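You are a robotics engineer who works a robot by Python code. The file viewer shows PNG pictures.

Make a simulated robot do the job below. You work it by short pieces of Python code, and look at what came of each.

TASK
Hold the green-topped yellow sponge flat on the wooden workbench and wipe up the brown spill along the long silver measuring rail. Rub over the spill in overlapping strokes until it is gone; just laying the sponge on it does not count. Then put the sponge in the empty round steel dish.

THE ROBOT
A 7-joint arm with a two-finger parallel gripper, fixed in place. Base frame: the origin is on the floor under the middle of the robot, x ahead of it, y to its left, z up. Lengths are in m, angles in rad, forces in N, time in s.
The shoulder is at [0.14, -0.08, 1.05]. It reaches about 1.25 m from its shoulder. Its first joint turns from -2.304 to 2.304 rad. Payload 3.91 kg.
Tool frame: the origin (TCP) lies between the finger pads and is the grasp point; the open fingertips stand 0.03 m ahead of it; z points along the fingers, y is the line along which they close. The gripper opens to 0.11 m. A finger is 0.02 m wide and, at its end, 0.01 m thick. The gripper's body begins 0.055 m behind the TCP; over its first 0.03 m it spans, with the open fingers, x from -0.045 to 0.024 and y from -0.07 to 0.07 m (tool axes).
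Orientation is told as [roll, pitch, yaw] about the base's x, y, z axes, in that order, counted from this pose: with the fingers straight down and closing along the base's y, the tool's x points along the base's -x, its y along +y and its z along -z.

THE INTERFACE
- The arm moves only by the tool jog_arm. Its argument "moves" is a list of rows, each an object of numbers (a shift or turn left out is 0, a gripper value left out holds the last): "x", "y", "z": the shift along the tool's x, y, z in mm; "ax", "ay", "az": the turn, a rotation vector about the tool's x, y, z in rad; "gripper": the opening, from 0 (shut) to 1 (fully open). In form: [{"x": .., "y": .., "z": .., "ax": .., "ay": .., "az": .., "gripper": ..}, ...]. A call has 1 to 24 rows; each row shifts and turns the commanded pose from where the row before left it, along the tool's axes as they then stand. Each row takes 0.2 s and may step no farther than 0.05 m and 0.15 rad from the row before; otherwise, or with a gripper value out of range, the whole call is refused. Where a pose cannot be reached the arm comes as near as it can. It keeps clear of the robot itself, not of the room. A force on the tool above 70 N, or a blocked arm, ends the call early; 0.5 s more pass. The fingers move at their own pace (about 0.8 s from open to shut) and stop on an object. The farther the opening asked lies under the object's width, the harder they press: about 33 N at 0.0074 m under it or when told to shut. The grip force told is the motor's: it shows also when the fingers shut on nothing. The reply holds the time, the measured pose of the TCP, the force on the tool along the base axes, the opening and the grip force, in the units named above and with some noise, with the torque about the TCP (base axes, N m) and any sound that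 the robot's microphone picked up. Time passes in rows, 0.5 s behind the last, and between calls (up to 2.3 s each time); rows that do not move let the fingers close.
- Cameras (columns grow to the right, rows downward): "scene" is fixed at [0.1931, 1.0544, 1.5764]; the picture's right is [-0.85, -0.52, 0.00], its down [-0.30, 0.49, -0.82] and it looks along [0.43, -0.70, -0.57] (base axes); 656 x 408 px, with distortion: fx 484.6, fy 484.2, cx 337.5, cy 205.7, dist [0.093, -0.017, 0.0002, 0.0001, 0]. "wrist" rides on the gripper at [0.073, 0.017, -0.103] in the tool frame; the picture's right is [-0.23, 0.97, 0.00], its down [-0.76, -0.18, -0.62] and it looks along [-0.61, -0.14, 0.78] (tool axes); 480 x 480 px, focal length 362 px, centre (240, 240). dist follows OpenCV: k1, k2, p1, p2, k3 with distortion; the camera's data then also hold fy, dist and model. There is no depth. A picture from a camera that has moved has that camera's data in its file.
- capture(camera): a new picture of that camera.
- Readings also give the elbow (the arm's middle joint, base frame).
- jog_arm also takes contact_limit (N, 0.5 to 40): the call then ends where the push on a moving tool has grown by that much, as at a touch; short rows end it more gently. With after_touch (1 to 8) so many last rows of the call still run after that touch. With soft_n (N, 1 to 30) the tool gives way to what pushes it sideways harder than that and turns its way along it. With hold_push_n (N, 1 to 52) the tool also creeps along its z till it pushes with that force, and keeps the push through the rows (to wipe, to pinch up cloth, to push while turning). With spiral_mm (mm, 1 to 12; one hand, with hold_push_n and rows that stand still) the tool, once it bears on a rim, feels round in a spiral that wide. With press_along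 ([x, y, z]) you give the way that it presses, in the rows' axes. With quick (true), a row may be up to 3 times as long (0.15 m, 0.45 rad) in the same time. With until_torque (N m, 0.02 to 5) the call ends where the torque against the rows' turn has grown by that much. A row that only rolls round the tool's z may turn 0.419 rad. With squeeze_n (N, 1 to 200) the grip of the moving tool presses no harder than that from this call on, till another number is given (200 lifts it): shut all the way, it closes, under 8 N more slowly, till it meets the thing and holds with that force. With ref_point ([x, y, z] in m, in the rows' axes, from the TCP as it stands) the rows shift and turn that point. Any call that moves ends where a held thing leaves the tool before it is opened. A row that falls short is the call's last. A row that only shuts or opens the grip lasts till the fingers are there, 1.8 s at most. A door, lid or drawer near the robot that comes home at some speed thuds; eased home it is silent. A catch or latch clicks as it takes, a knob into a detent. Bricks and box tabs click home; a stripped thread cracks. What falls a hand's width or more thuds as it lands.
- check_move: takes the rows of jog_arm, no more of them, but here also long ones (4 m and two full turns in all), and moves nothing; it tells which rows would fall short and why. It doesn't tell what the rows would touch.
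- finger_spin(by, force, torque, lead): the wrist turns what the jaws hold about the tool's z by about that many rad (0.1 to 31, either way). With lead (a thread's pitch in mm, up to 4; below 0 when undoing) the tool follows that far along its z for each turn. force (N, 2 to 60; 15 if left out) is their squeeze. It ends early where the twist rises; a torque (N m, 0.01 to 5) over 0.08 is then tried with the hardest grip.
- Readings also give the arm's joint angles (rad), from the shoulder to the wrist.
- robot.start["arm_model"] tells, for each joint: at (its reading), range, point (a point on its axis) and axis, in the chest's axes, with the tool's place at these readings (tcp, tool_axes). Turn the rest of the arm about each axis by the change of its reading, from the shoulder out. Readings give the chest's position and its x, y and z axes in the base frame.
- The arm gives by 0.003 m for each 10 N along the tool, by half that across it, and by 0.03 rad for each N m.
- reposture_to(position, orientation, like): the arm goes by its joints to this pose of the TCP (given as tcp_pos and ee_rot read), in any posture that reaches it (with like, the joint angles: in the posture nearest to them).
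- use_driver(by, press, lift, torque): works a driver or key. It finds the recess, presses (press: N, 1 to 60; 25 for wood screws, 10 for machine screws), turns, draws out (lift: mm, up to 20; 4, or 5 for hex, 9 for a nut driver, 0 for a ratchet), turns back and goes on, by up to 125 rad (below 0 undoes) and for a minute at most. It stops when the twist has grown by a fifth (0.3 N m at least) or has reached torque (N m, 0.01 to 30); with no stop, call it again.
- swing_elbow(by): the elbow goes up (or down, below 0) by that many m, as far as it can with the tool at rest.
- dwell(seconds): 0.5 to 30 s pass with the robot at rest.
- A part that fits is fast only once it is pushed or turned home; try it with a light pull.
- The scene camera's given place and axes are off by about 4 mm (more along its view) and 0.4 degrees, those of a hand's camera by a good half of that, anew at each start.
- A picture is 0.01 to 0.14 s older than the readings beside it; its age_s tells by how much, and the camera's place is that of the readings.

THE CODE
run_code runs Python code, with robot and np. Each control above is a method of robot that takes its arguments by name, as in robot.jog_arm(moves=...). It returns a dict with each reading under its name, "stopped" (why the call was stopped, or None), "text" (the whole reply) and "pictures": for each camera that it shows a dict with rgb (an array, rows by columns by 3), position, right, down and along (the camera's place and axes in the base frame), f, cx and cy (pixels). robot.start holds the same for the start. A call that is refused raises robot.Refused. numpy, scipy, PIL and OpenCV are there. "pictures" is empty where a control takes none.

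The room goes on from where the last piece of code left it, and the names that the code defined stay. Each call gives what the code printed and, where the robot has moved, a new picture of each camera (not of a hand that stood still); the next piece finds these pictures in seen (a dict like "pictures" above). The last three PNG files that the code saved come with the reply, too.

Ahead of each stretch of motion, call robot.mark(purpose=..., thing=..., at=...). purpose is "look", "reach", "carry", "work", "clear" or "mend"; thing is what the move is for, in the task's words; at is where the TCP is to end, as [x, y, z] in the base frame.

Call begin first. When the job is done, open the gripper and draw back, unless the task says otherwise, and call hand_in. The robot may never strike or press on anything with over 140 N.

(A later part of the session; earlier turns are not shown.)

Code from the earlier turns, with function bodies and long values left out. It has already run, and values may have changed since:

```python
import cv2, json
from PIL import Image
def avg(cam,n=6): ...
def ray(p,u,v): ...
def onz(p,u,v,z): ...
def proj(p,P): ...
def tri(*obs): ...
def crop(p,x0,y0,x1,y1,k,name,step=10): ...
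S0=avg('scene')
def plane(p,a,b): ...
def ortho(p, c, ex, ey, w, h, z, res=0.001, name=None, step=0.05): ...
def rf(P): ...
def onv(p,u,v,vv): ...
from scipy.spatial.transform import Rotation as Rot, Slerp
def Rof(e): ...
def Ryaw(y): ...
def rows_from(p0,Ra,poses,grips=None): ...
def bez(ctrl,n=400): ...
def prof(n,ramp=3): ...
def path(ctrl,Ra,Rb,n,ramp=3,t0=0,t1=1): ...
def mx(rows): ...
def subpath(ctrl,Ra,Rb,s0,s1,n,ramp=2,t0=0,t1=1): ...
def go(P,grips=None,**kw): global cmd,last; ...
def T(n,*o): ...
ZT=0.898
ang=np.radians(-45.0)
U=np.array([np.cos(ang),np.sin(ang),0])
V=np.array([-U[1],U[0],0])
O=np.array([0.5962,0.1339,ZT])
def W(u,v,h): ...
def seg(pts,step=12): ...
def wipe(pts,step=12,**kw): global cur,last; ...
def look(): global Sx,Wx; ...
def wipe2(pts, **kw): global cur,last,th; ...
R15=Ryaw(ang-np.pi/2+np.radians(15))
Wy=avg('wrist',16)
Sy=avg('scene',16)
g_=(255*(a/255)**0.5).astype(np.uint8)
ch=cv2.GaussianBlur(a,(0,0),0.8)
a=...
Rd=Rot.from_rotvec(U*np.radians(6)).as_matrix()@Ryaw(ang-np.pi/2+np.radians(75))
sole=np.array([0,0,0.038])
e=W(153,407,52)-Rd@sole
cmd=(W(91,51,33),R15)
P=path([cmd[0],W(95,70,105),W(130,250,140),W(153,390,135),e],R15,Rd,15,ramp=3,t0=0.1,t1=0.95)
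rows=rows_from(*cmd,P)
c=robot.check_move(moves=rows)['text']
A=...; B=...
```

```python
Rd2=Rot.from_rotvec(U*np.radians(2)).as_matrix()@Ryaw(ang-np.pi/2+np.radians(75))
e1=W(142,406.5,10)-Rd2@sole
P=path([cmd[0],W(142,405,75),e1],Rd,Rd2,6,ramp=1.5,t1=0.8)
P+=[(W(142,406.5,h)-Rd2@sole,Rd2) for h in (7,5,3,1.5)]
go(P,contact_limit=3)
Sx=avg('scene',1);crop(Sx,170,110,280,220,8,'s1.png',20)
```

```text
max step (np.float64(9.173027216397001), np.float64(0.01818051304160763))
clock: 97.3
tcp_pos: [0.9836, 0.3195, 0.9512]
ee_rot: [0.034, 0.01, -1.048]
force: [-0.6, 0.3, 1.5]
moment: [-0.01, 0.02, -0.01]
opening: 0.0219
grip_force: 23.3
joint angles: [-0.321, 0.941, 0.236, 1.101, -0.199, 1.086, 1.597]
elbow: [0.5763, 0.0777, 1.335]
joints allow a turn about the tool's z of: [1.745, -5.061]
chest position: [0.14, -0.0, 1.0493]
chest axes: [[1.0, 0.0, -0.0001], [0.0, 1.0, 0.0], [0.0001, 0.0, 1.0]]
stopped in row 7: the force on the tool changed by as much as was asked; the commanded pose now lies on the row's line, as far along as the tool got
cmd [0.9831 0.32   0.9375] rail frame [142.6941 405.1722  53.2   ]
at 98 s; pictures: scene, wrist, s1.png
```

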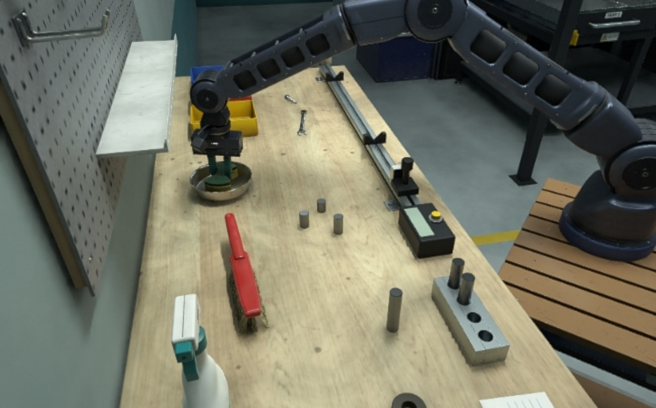

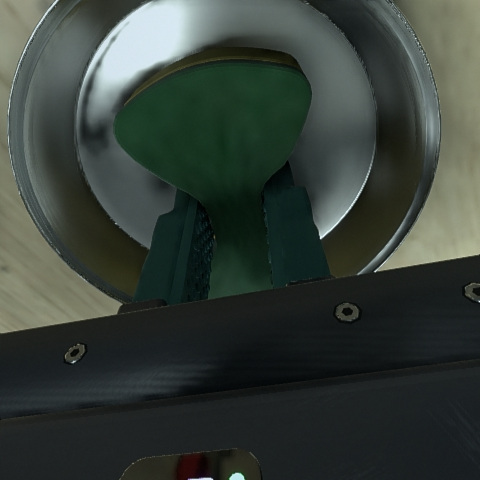

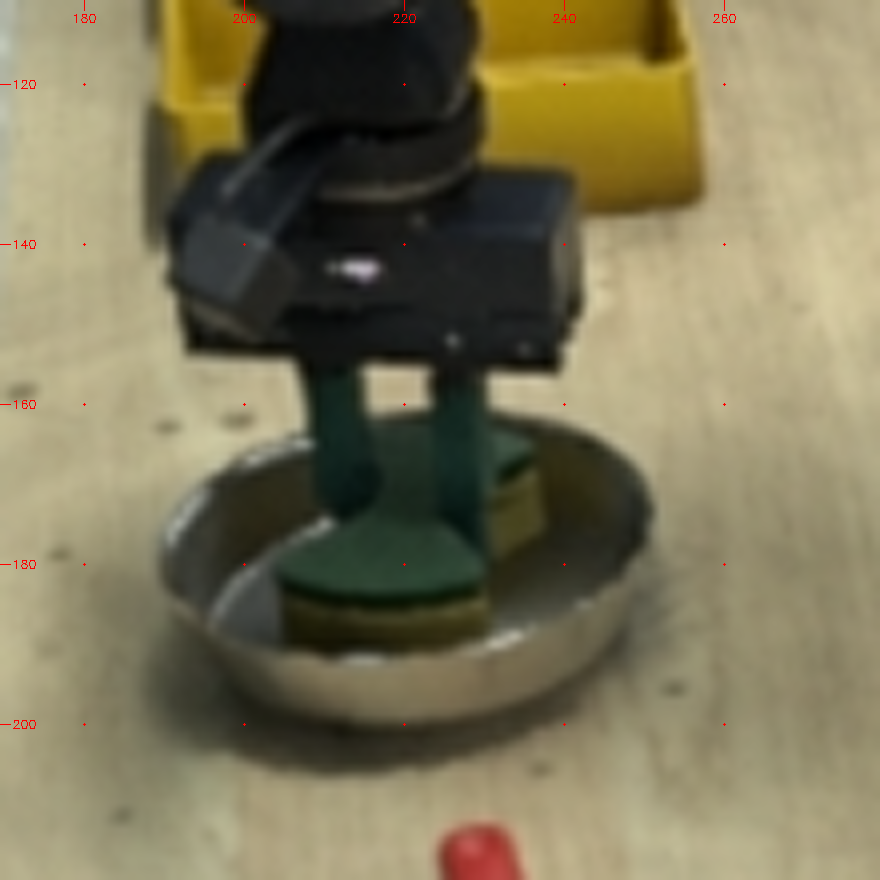

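```python
r=robot.dwell(seconds=0.5);print(r['text'])
Wd=seen['wrist']
def circ(p,uvs,h):
    pts=np.array([rf(onz(p,*uv,ZT+h/1000))[:2] for uv in uvs]);A=np.c_[2*pts,np.ones(len(pts))];c=np.linalg.lstsq(A,(pts**2).sum(1),rcond=None)[0];return c[:2].round(1),np.sqrt(c[2]+c[0]**2+c[1]**2).round(1)
for h in [2,6,10,14]:
    print(h,circ(Wd,[(76,140),(90,70),(130,15),(340,32),(368,80),(377,140),(360,200),(328,235),(100,205),(145,247)],h),rf(onz(S0,222.3,185.5,ZT+h/1000)),circ(S0,[(196.3,187),(200,181),(208,176),(217,173.8),(228,173),(237,174)],h))
for h in [33,38,43]:
    print(h,circ(Wd,[(8,130),(18,55),(47,2),(390,2),(425,60),(441,135),(420,215),(375,270),(25,205),(75,272),(125,302)],h),circ(S0,[(189.5,180),(200,167),(215,161.3),(228,160.5),(242,163.5),(251,173),(243,185),(230,190.3),(215,192.3),(200,190)],h))
crop(Wd,0,0,480,330,3,'w1.png',20)
```

```text
clock: 100.8
tcp_pos: [0.9836, 0.3195, 0.9516]
ee_rot: [0.037, 0.01, -1.049]
force: [-0.1, 0.5, 1.2]
mean force: [0.41, -0.21, 0.42]
moment: [0.01, -0.01, 0.0]
opening: 0.0219
grip_force: 23.5
joint angles: [-0.321, 0.941, 0.236, 1.101, -0.199, 1.086, 1.597]
elbow: [0.5754, 0.0758, 1.3342]
chest position: [0.14, -0.0, 1.0493]
chest axes: [[1.0, 0.0, -0.0001], [0.0, 1.0, 0.0], [0.0001, 0.0, 1.0]]
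2 (array([144.4, 402.2]), np.float64(67.8)) [156.6265 406.9349   2.    ] (array([156.6, 408.6]), np.float64(63.4))
6 (array([142.8, 403.1]), np.float64(66.0)) [150.1655 406.6919   6.    ] (array([150.2, 408.3]), np.float64(63.0))
10 (array([141.1, 404. ]), np.float64(64.3)) [143.7045 406.449   10.    ] (array([143.7, 408. ]), np.float64(62.6))
14 (array([139.4, 404.9]), np.float64(62.5)) [137.2435 406.2061  14.    ] (array([137.3, 407.8]), np.float64(62.3))
33 (array([142.6, 402.2]), np.float64(79.9)) (array([154.4, 406.6]), np.float64(75.9))
38 (array([140.1, 403.6]), np.float64(76.7)) (array([146. , 406.3]), np.float64(75.4))
43 (array([137.5, 405. ]), np.float64(73.5)) (array([137.5, 406. ]), np.float64(74.8))
at 101 s; pictures: scene, wrist, w1.png
```

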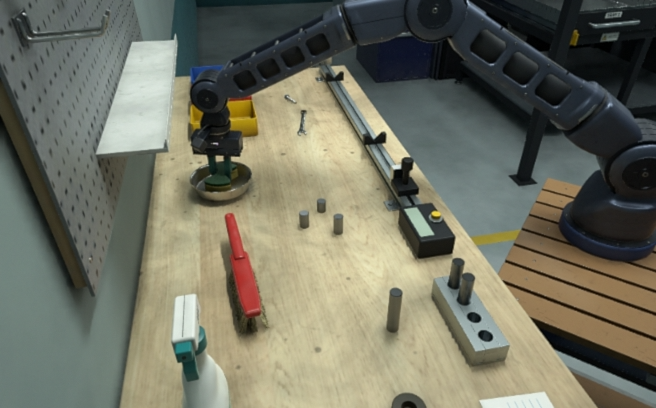

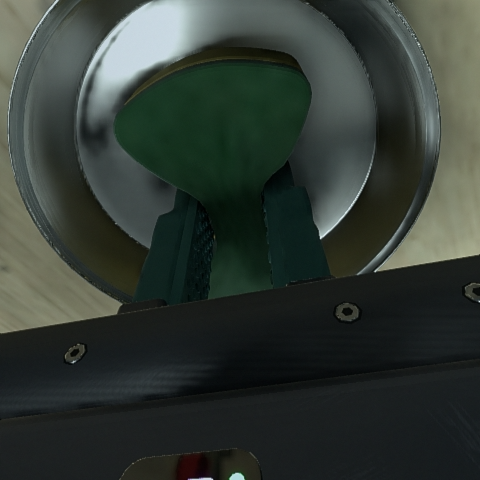

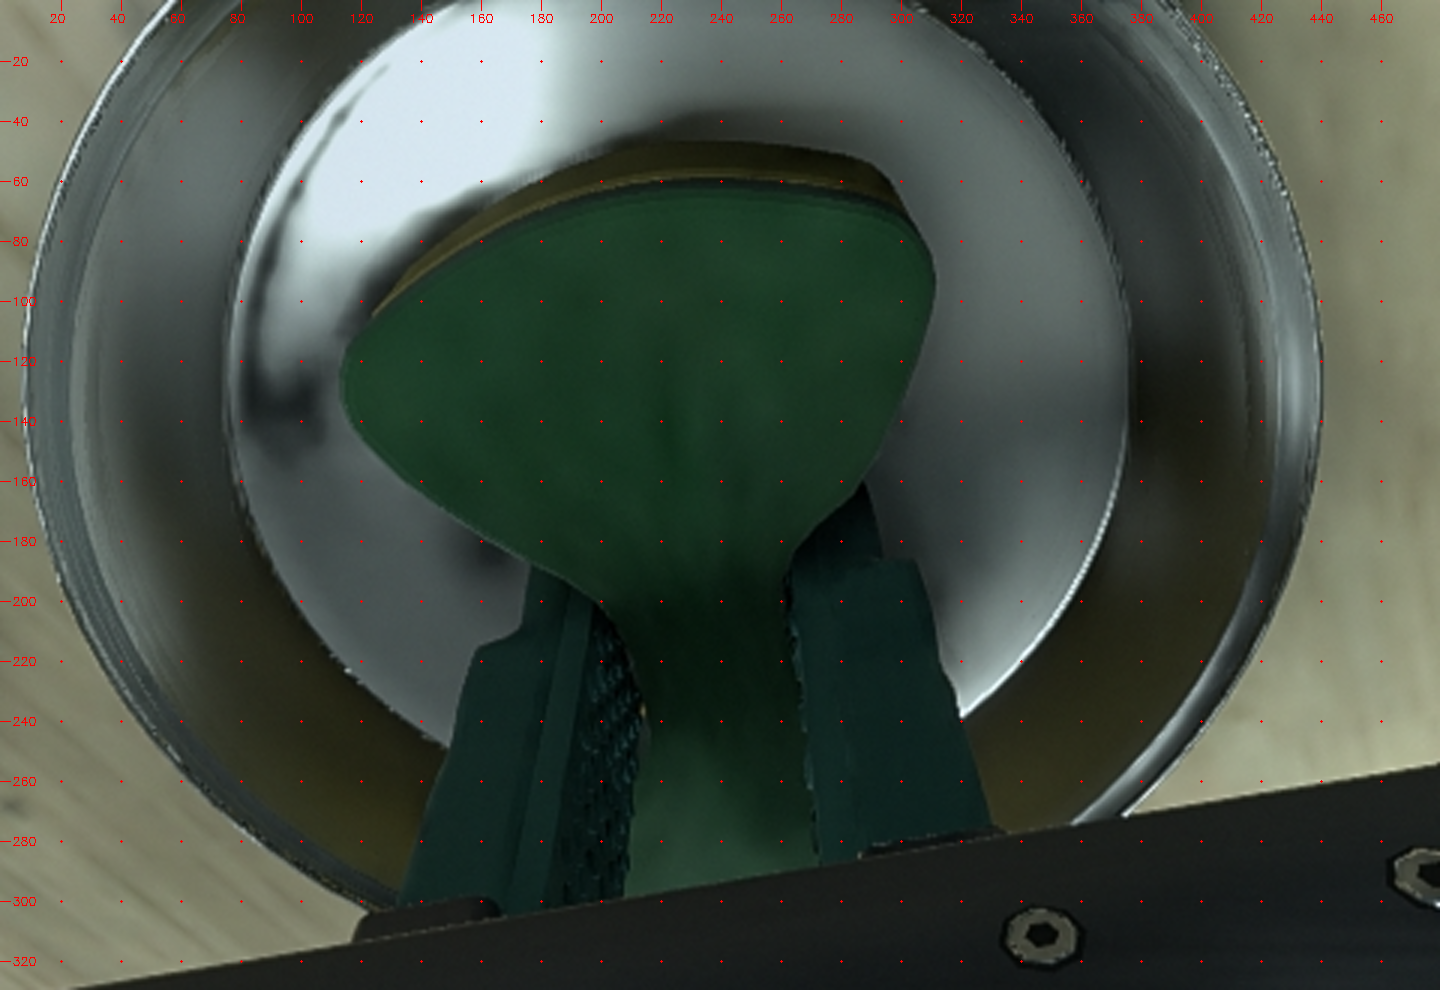

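```python
cmd=(np.array(r['tcp_pos']),Rd2)
e=W(142,320,190)
robot.mark(purpose='clear',thing='sponge in the round steel dish',at=e.tolist())
P=[cmd]*3;gr=[0.45,0.74,0.74]
P2=path([cmd[0],W(142.5,404,125),W(142,385,160),e],Rd2,Rd2,9,ramp=2.5)
print(np.array([rf(q) for q,_ in P2]).round())
gr+=[0.74]*4+[1]*5
go(P+P2,gr)
Sx=avg('scene',3);crop(Sx,170,130,280,220,9,'s1.png',20)
d=np.abs(cv2.GaussianBlur(Sx['rgb'].astype(float)-S0['rgb'].astype(float),(0,0),0.7)).max(-1)
Image.fromarray(cv2.resize(np.clip(d*4,0,255).astype(np.uint8),None,fx=2,fy=2)).save('d.png')
crop(Sx,330,130,450,235,9,'s2.png',20)
```

```text
[[143. 405.  60.]
 [143. 404.  76.]
 [143. 400. 101.]
 [142. 393. 126.]
 [142. 379. 148.]
 [142. 361. 166.]
 [142. 340. 180.]
 [142. 326. 187.]
 [142. 320. 190.]]
max step (np.float64(25.566808546029904), np.float64(2.4244676435260893e-17))
clock: 104.6
tcp_pos: [0.9226, 0.2597, 1.0877]
ee_rot: [0.038, 0.009, -1.046]
force: [-0.6, 0.3, 1.1]
moment: [0.0, 0.0, -0.02]
opening: 0.1099
grip_force: 0.1
joint angles: [-0.262, 0.677, 0.239, 1.309, -0.15, 1.136, 1.555]
elbow: [0.4949, 0.0276, 1.4429]
joints allow a turn about the tool's z of: [2.094, -5.061]
chest position: [0.1399, -0.0, 1.0493]
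chest axes: [[1.0, 0.0, 0.0], [0.0, 1.0, 0.0], [0.0, 0.0, 1.0]]
cmd [0.9229 0.2598 1.088 ] rail frame [141.8456 319.7537 189.7   ]
at 105 s; pictures: scene, wrist, s1.png, d.png, s2.png
```

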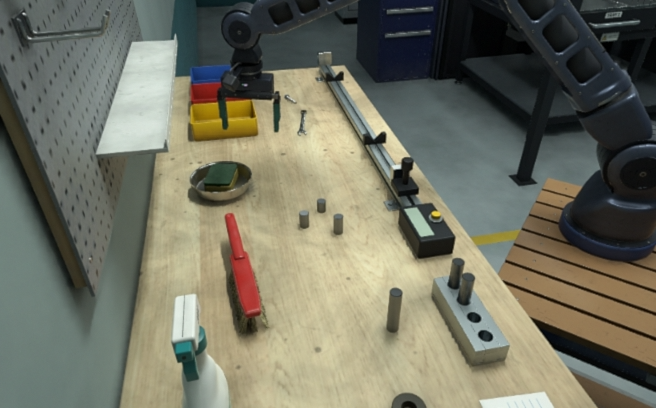

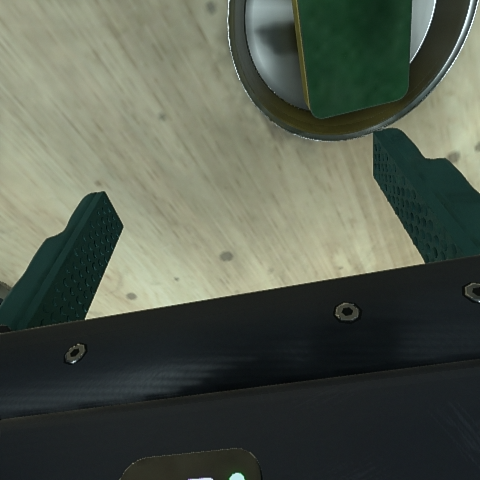

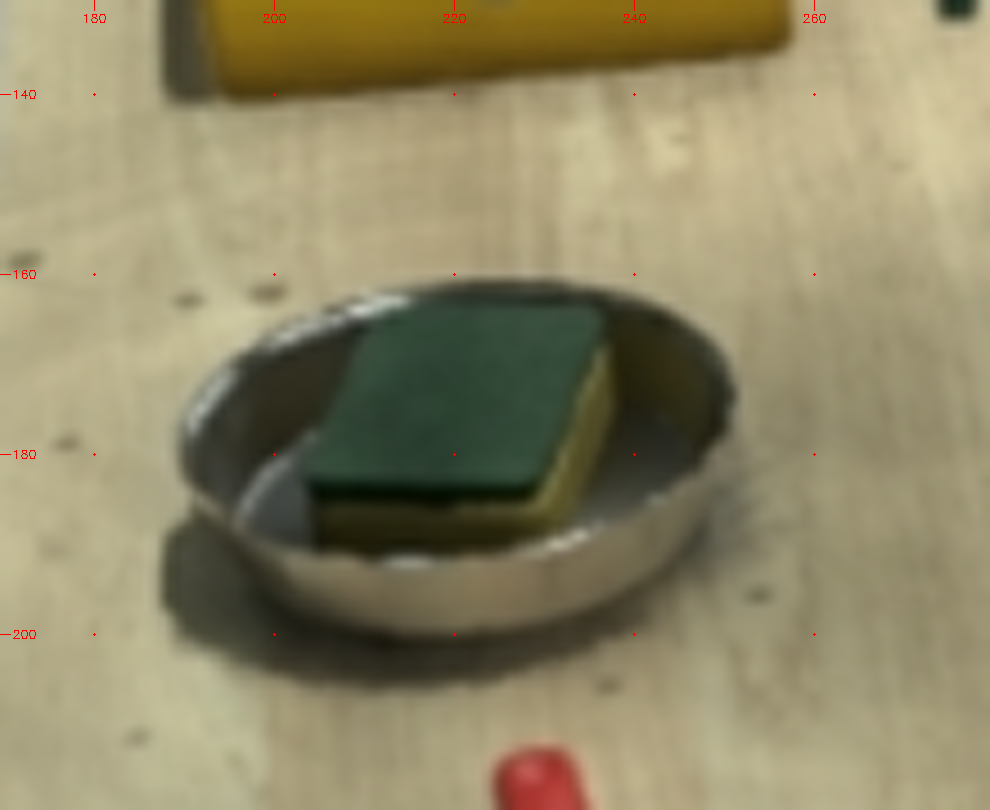

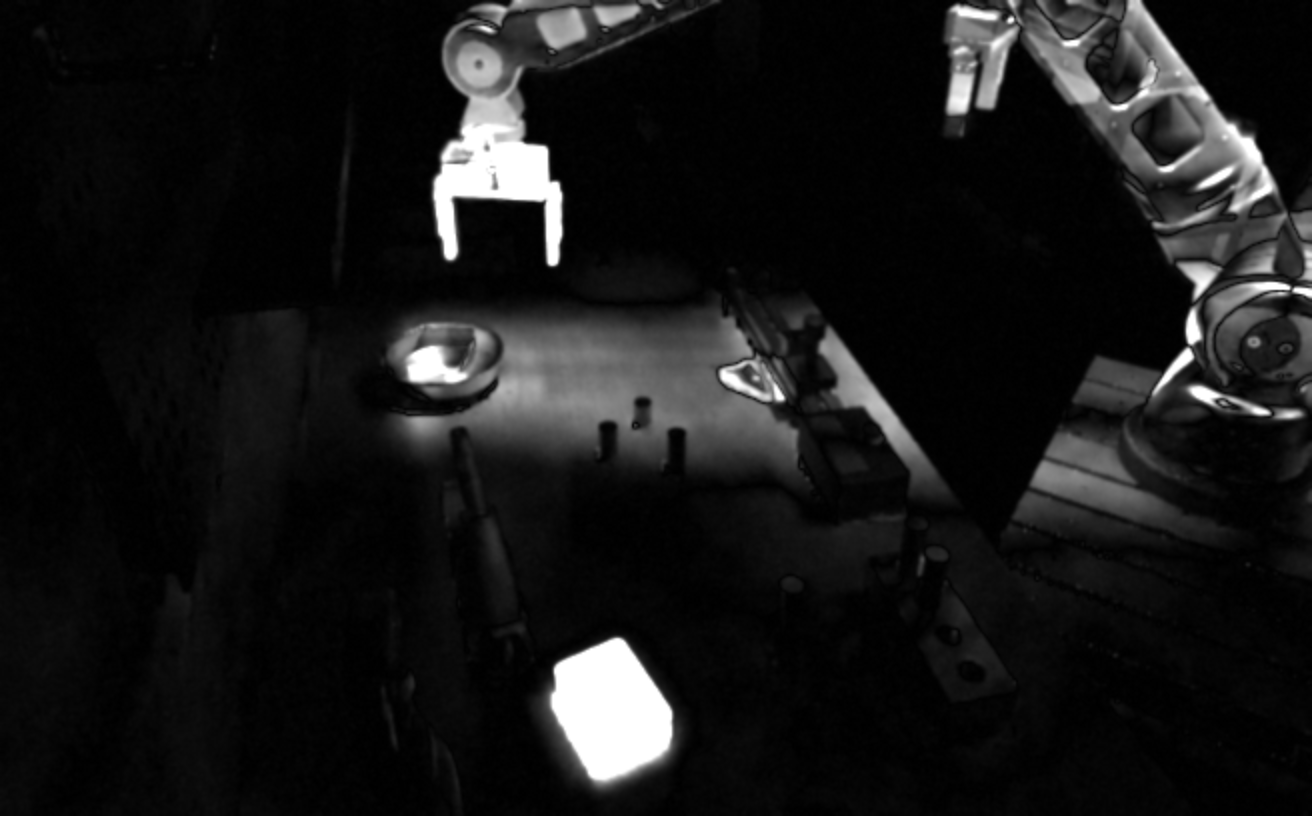

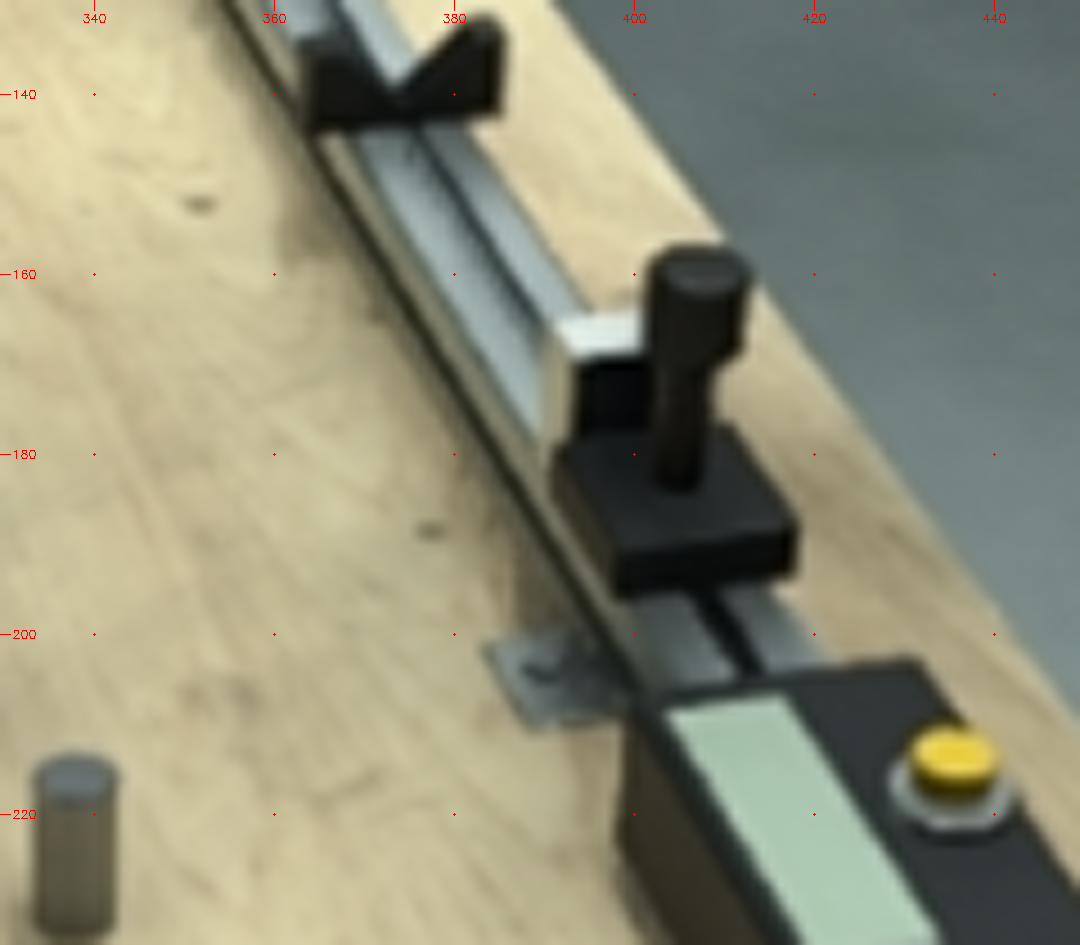

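Request:
hand_in()

```text
Handed in.
```

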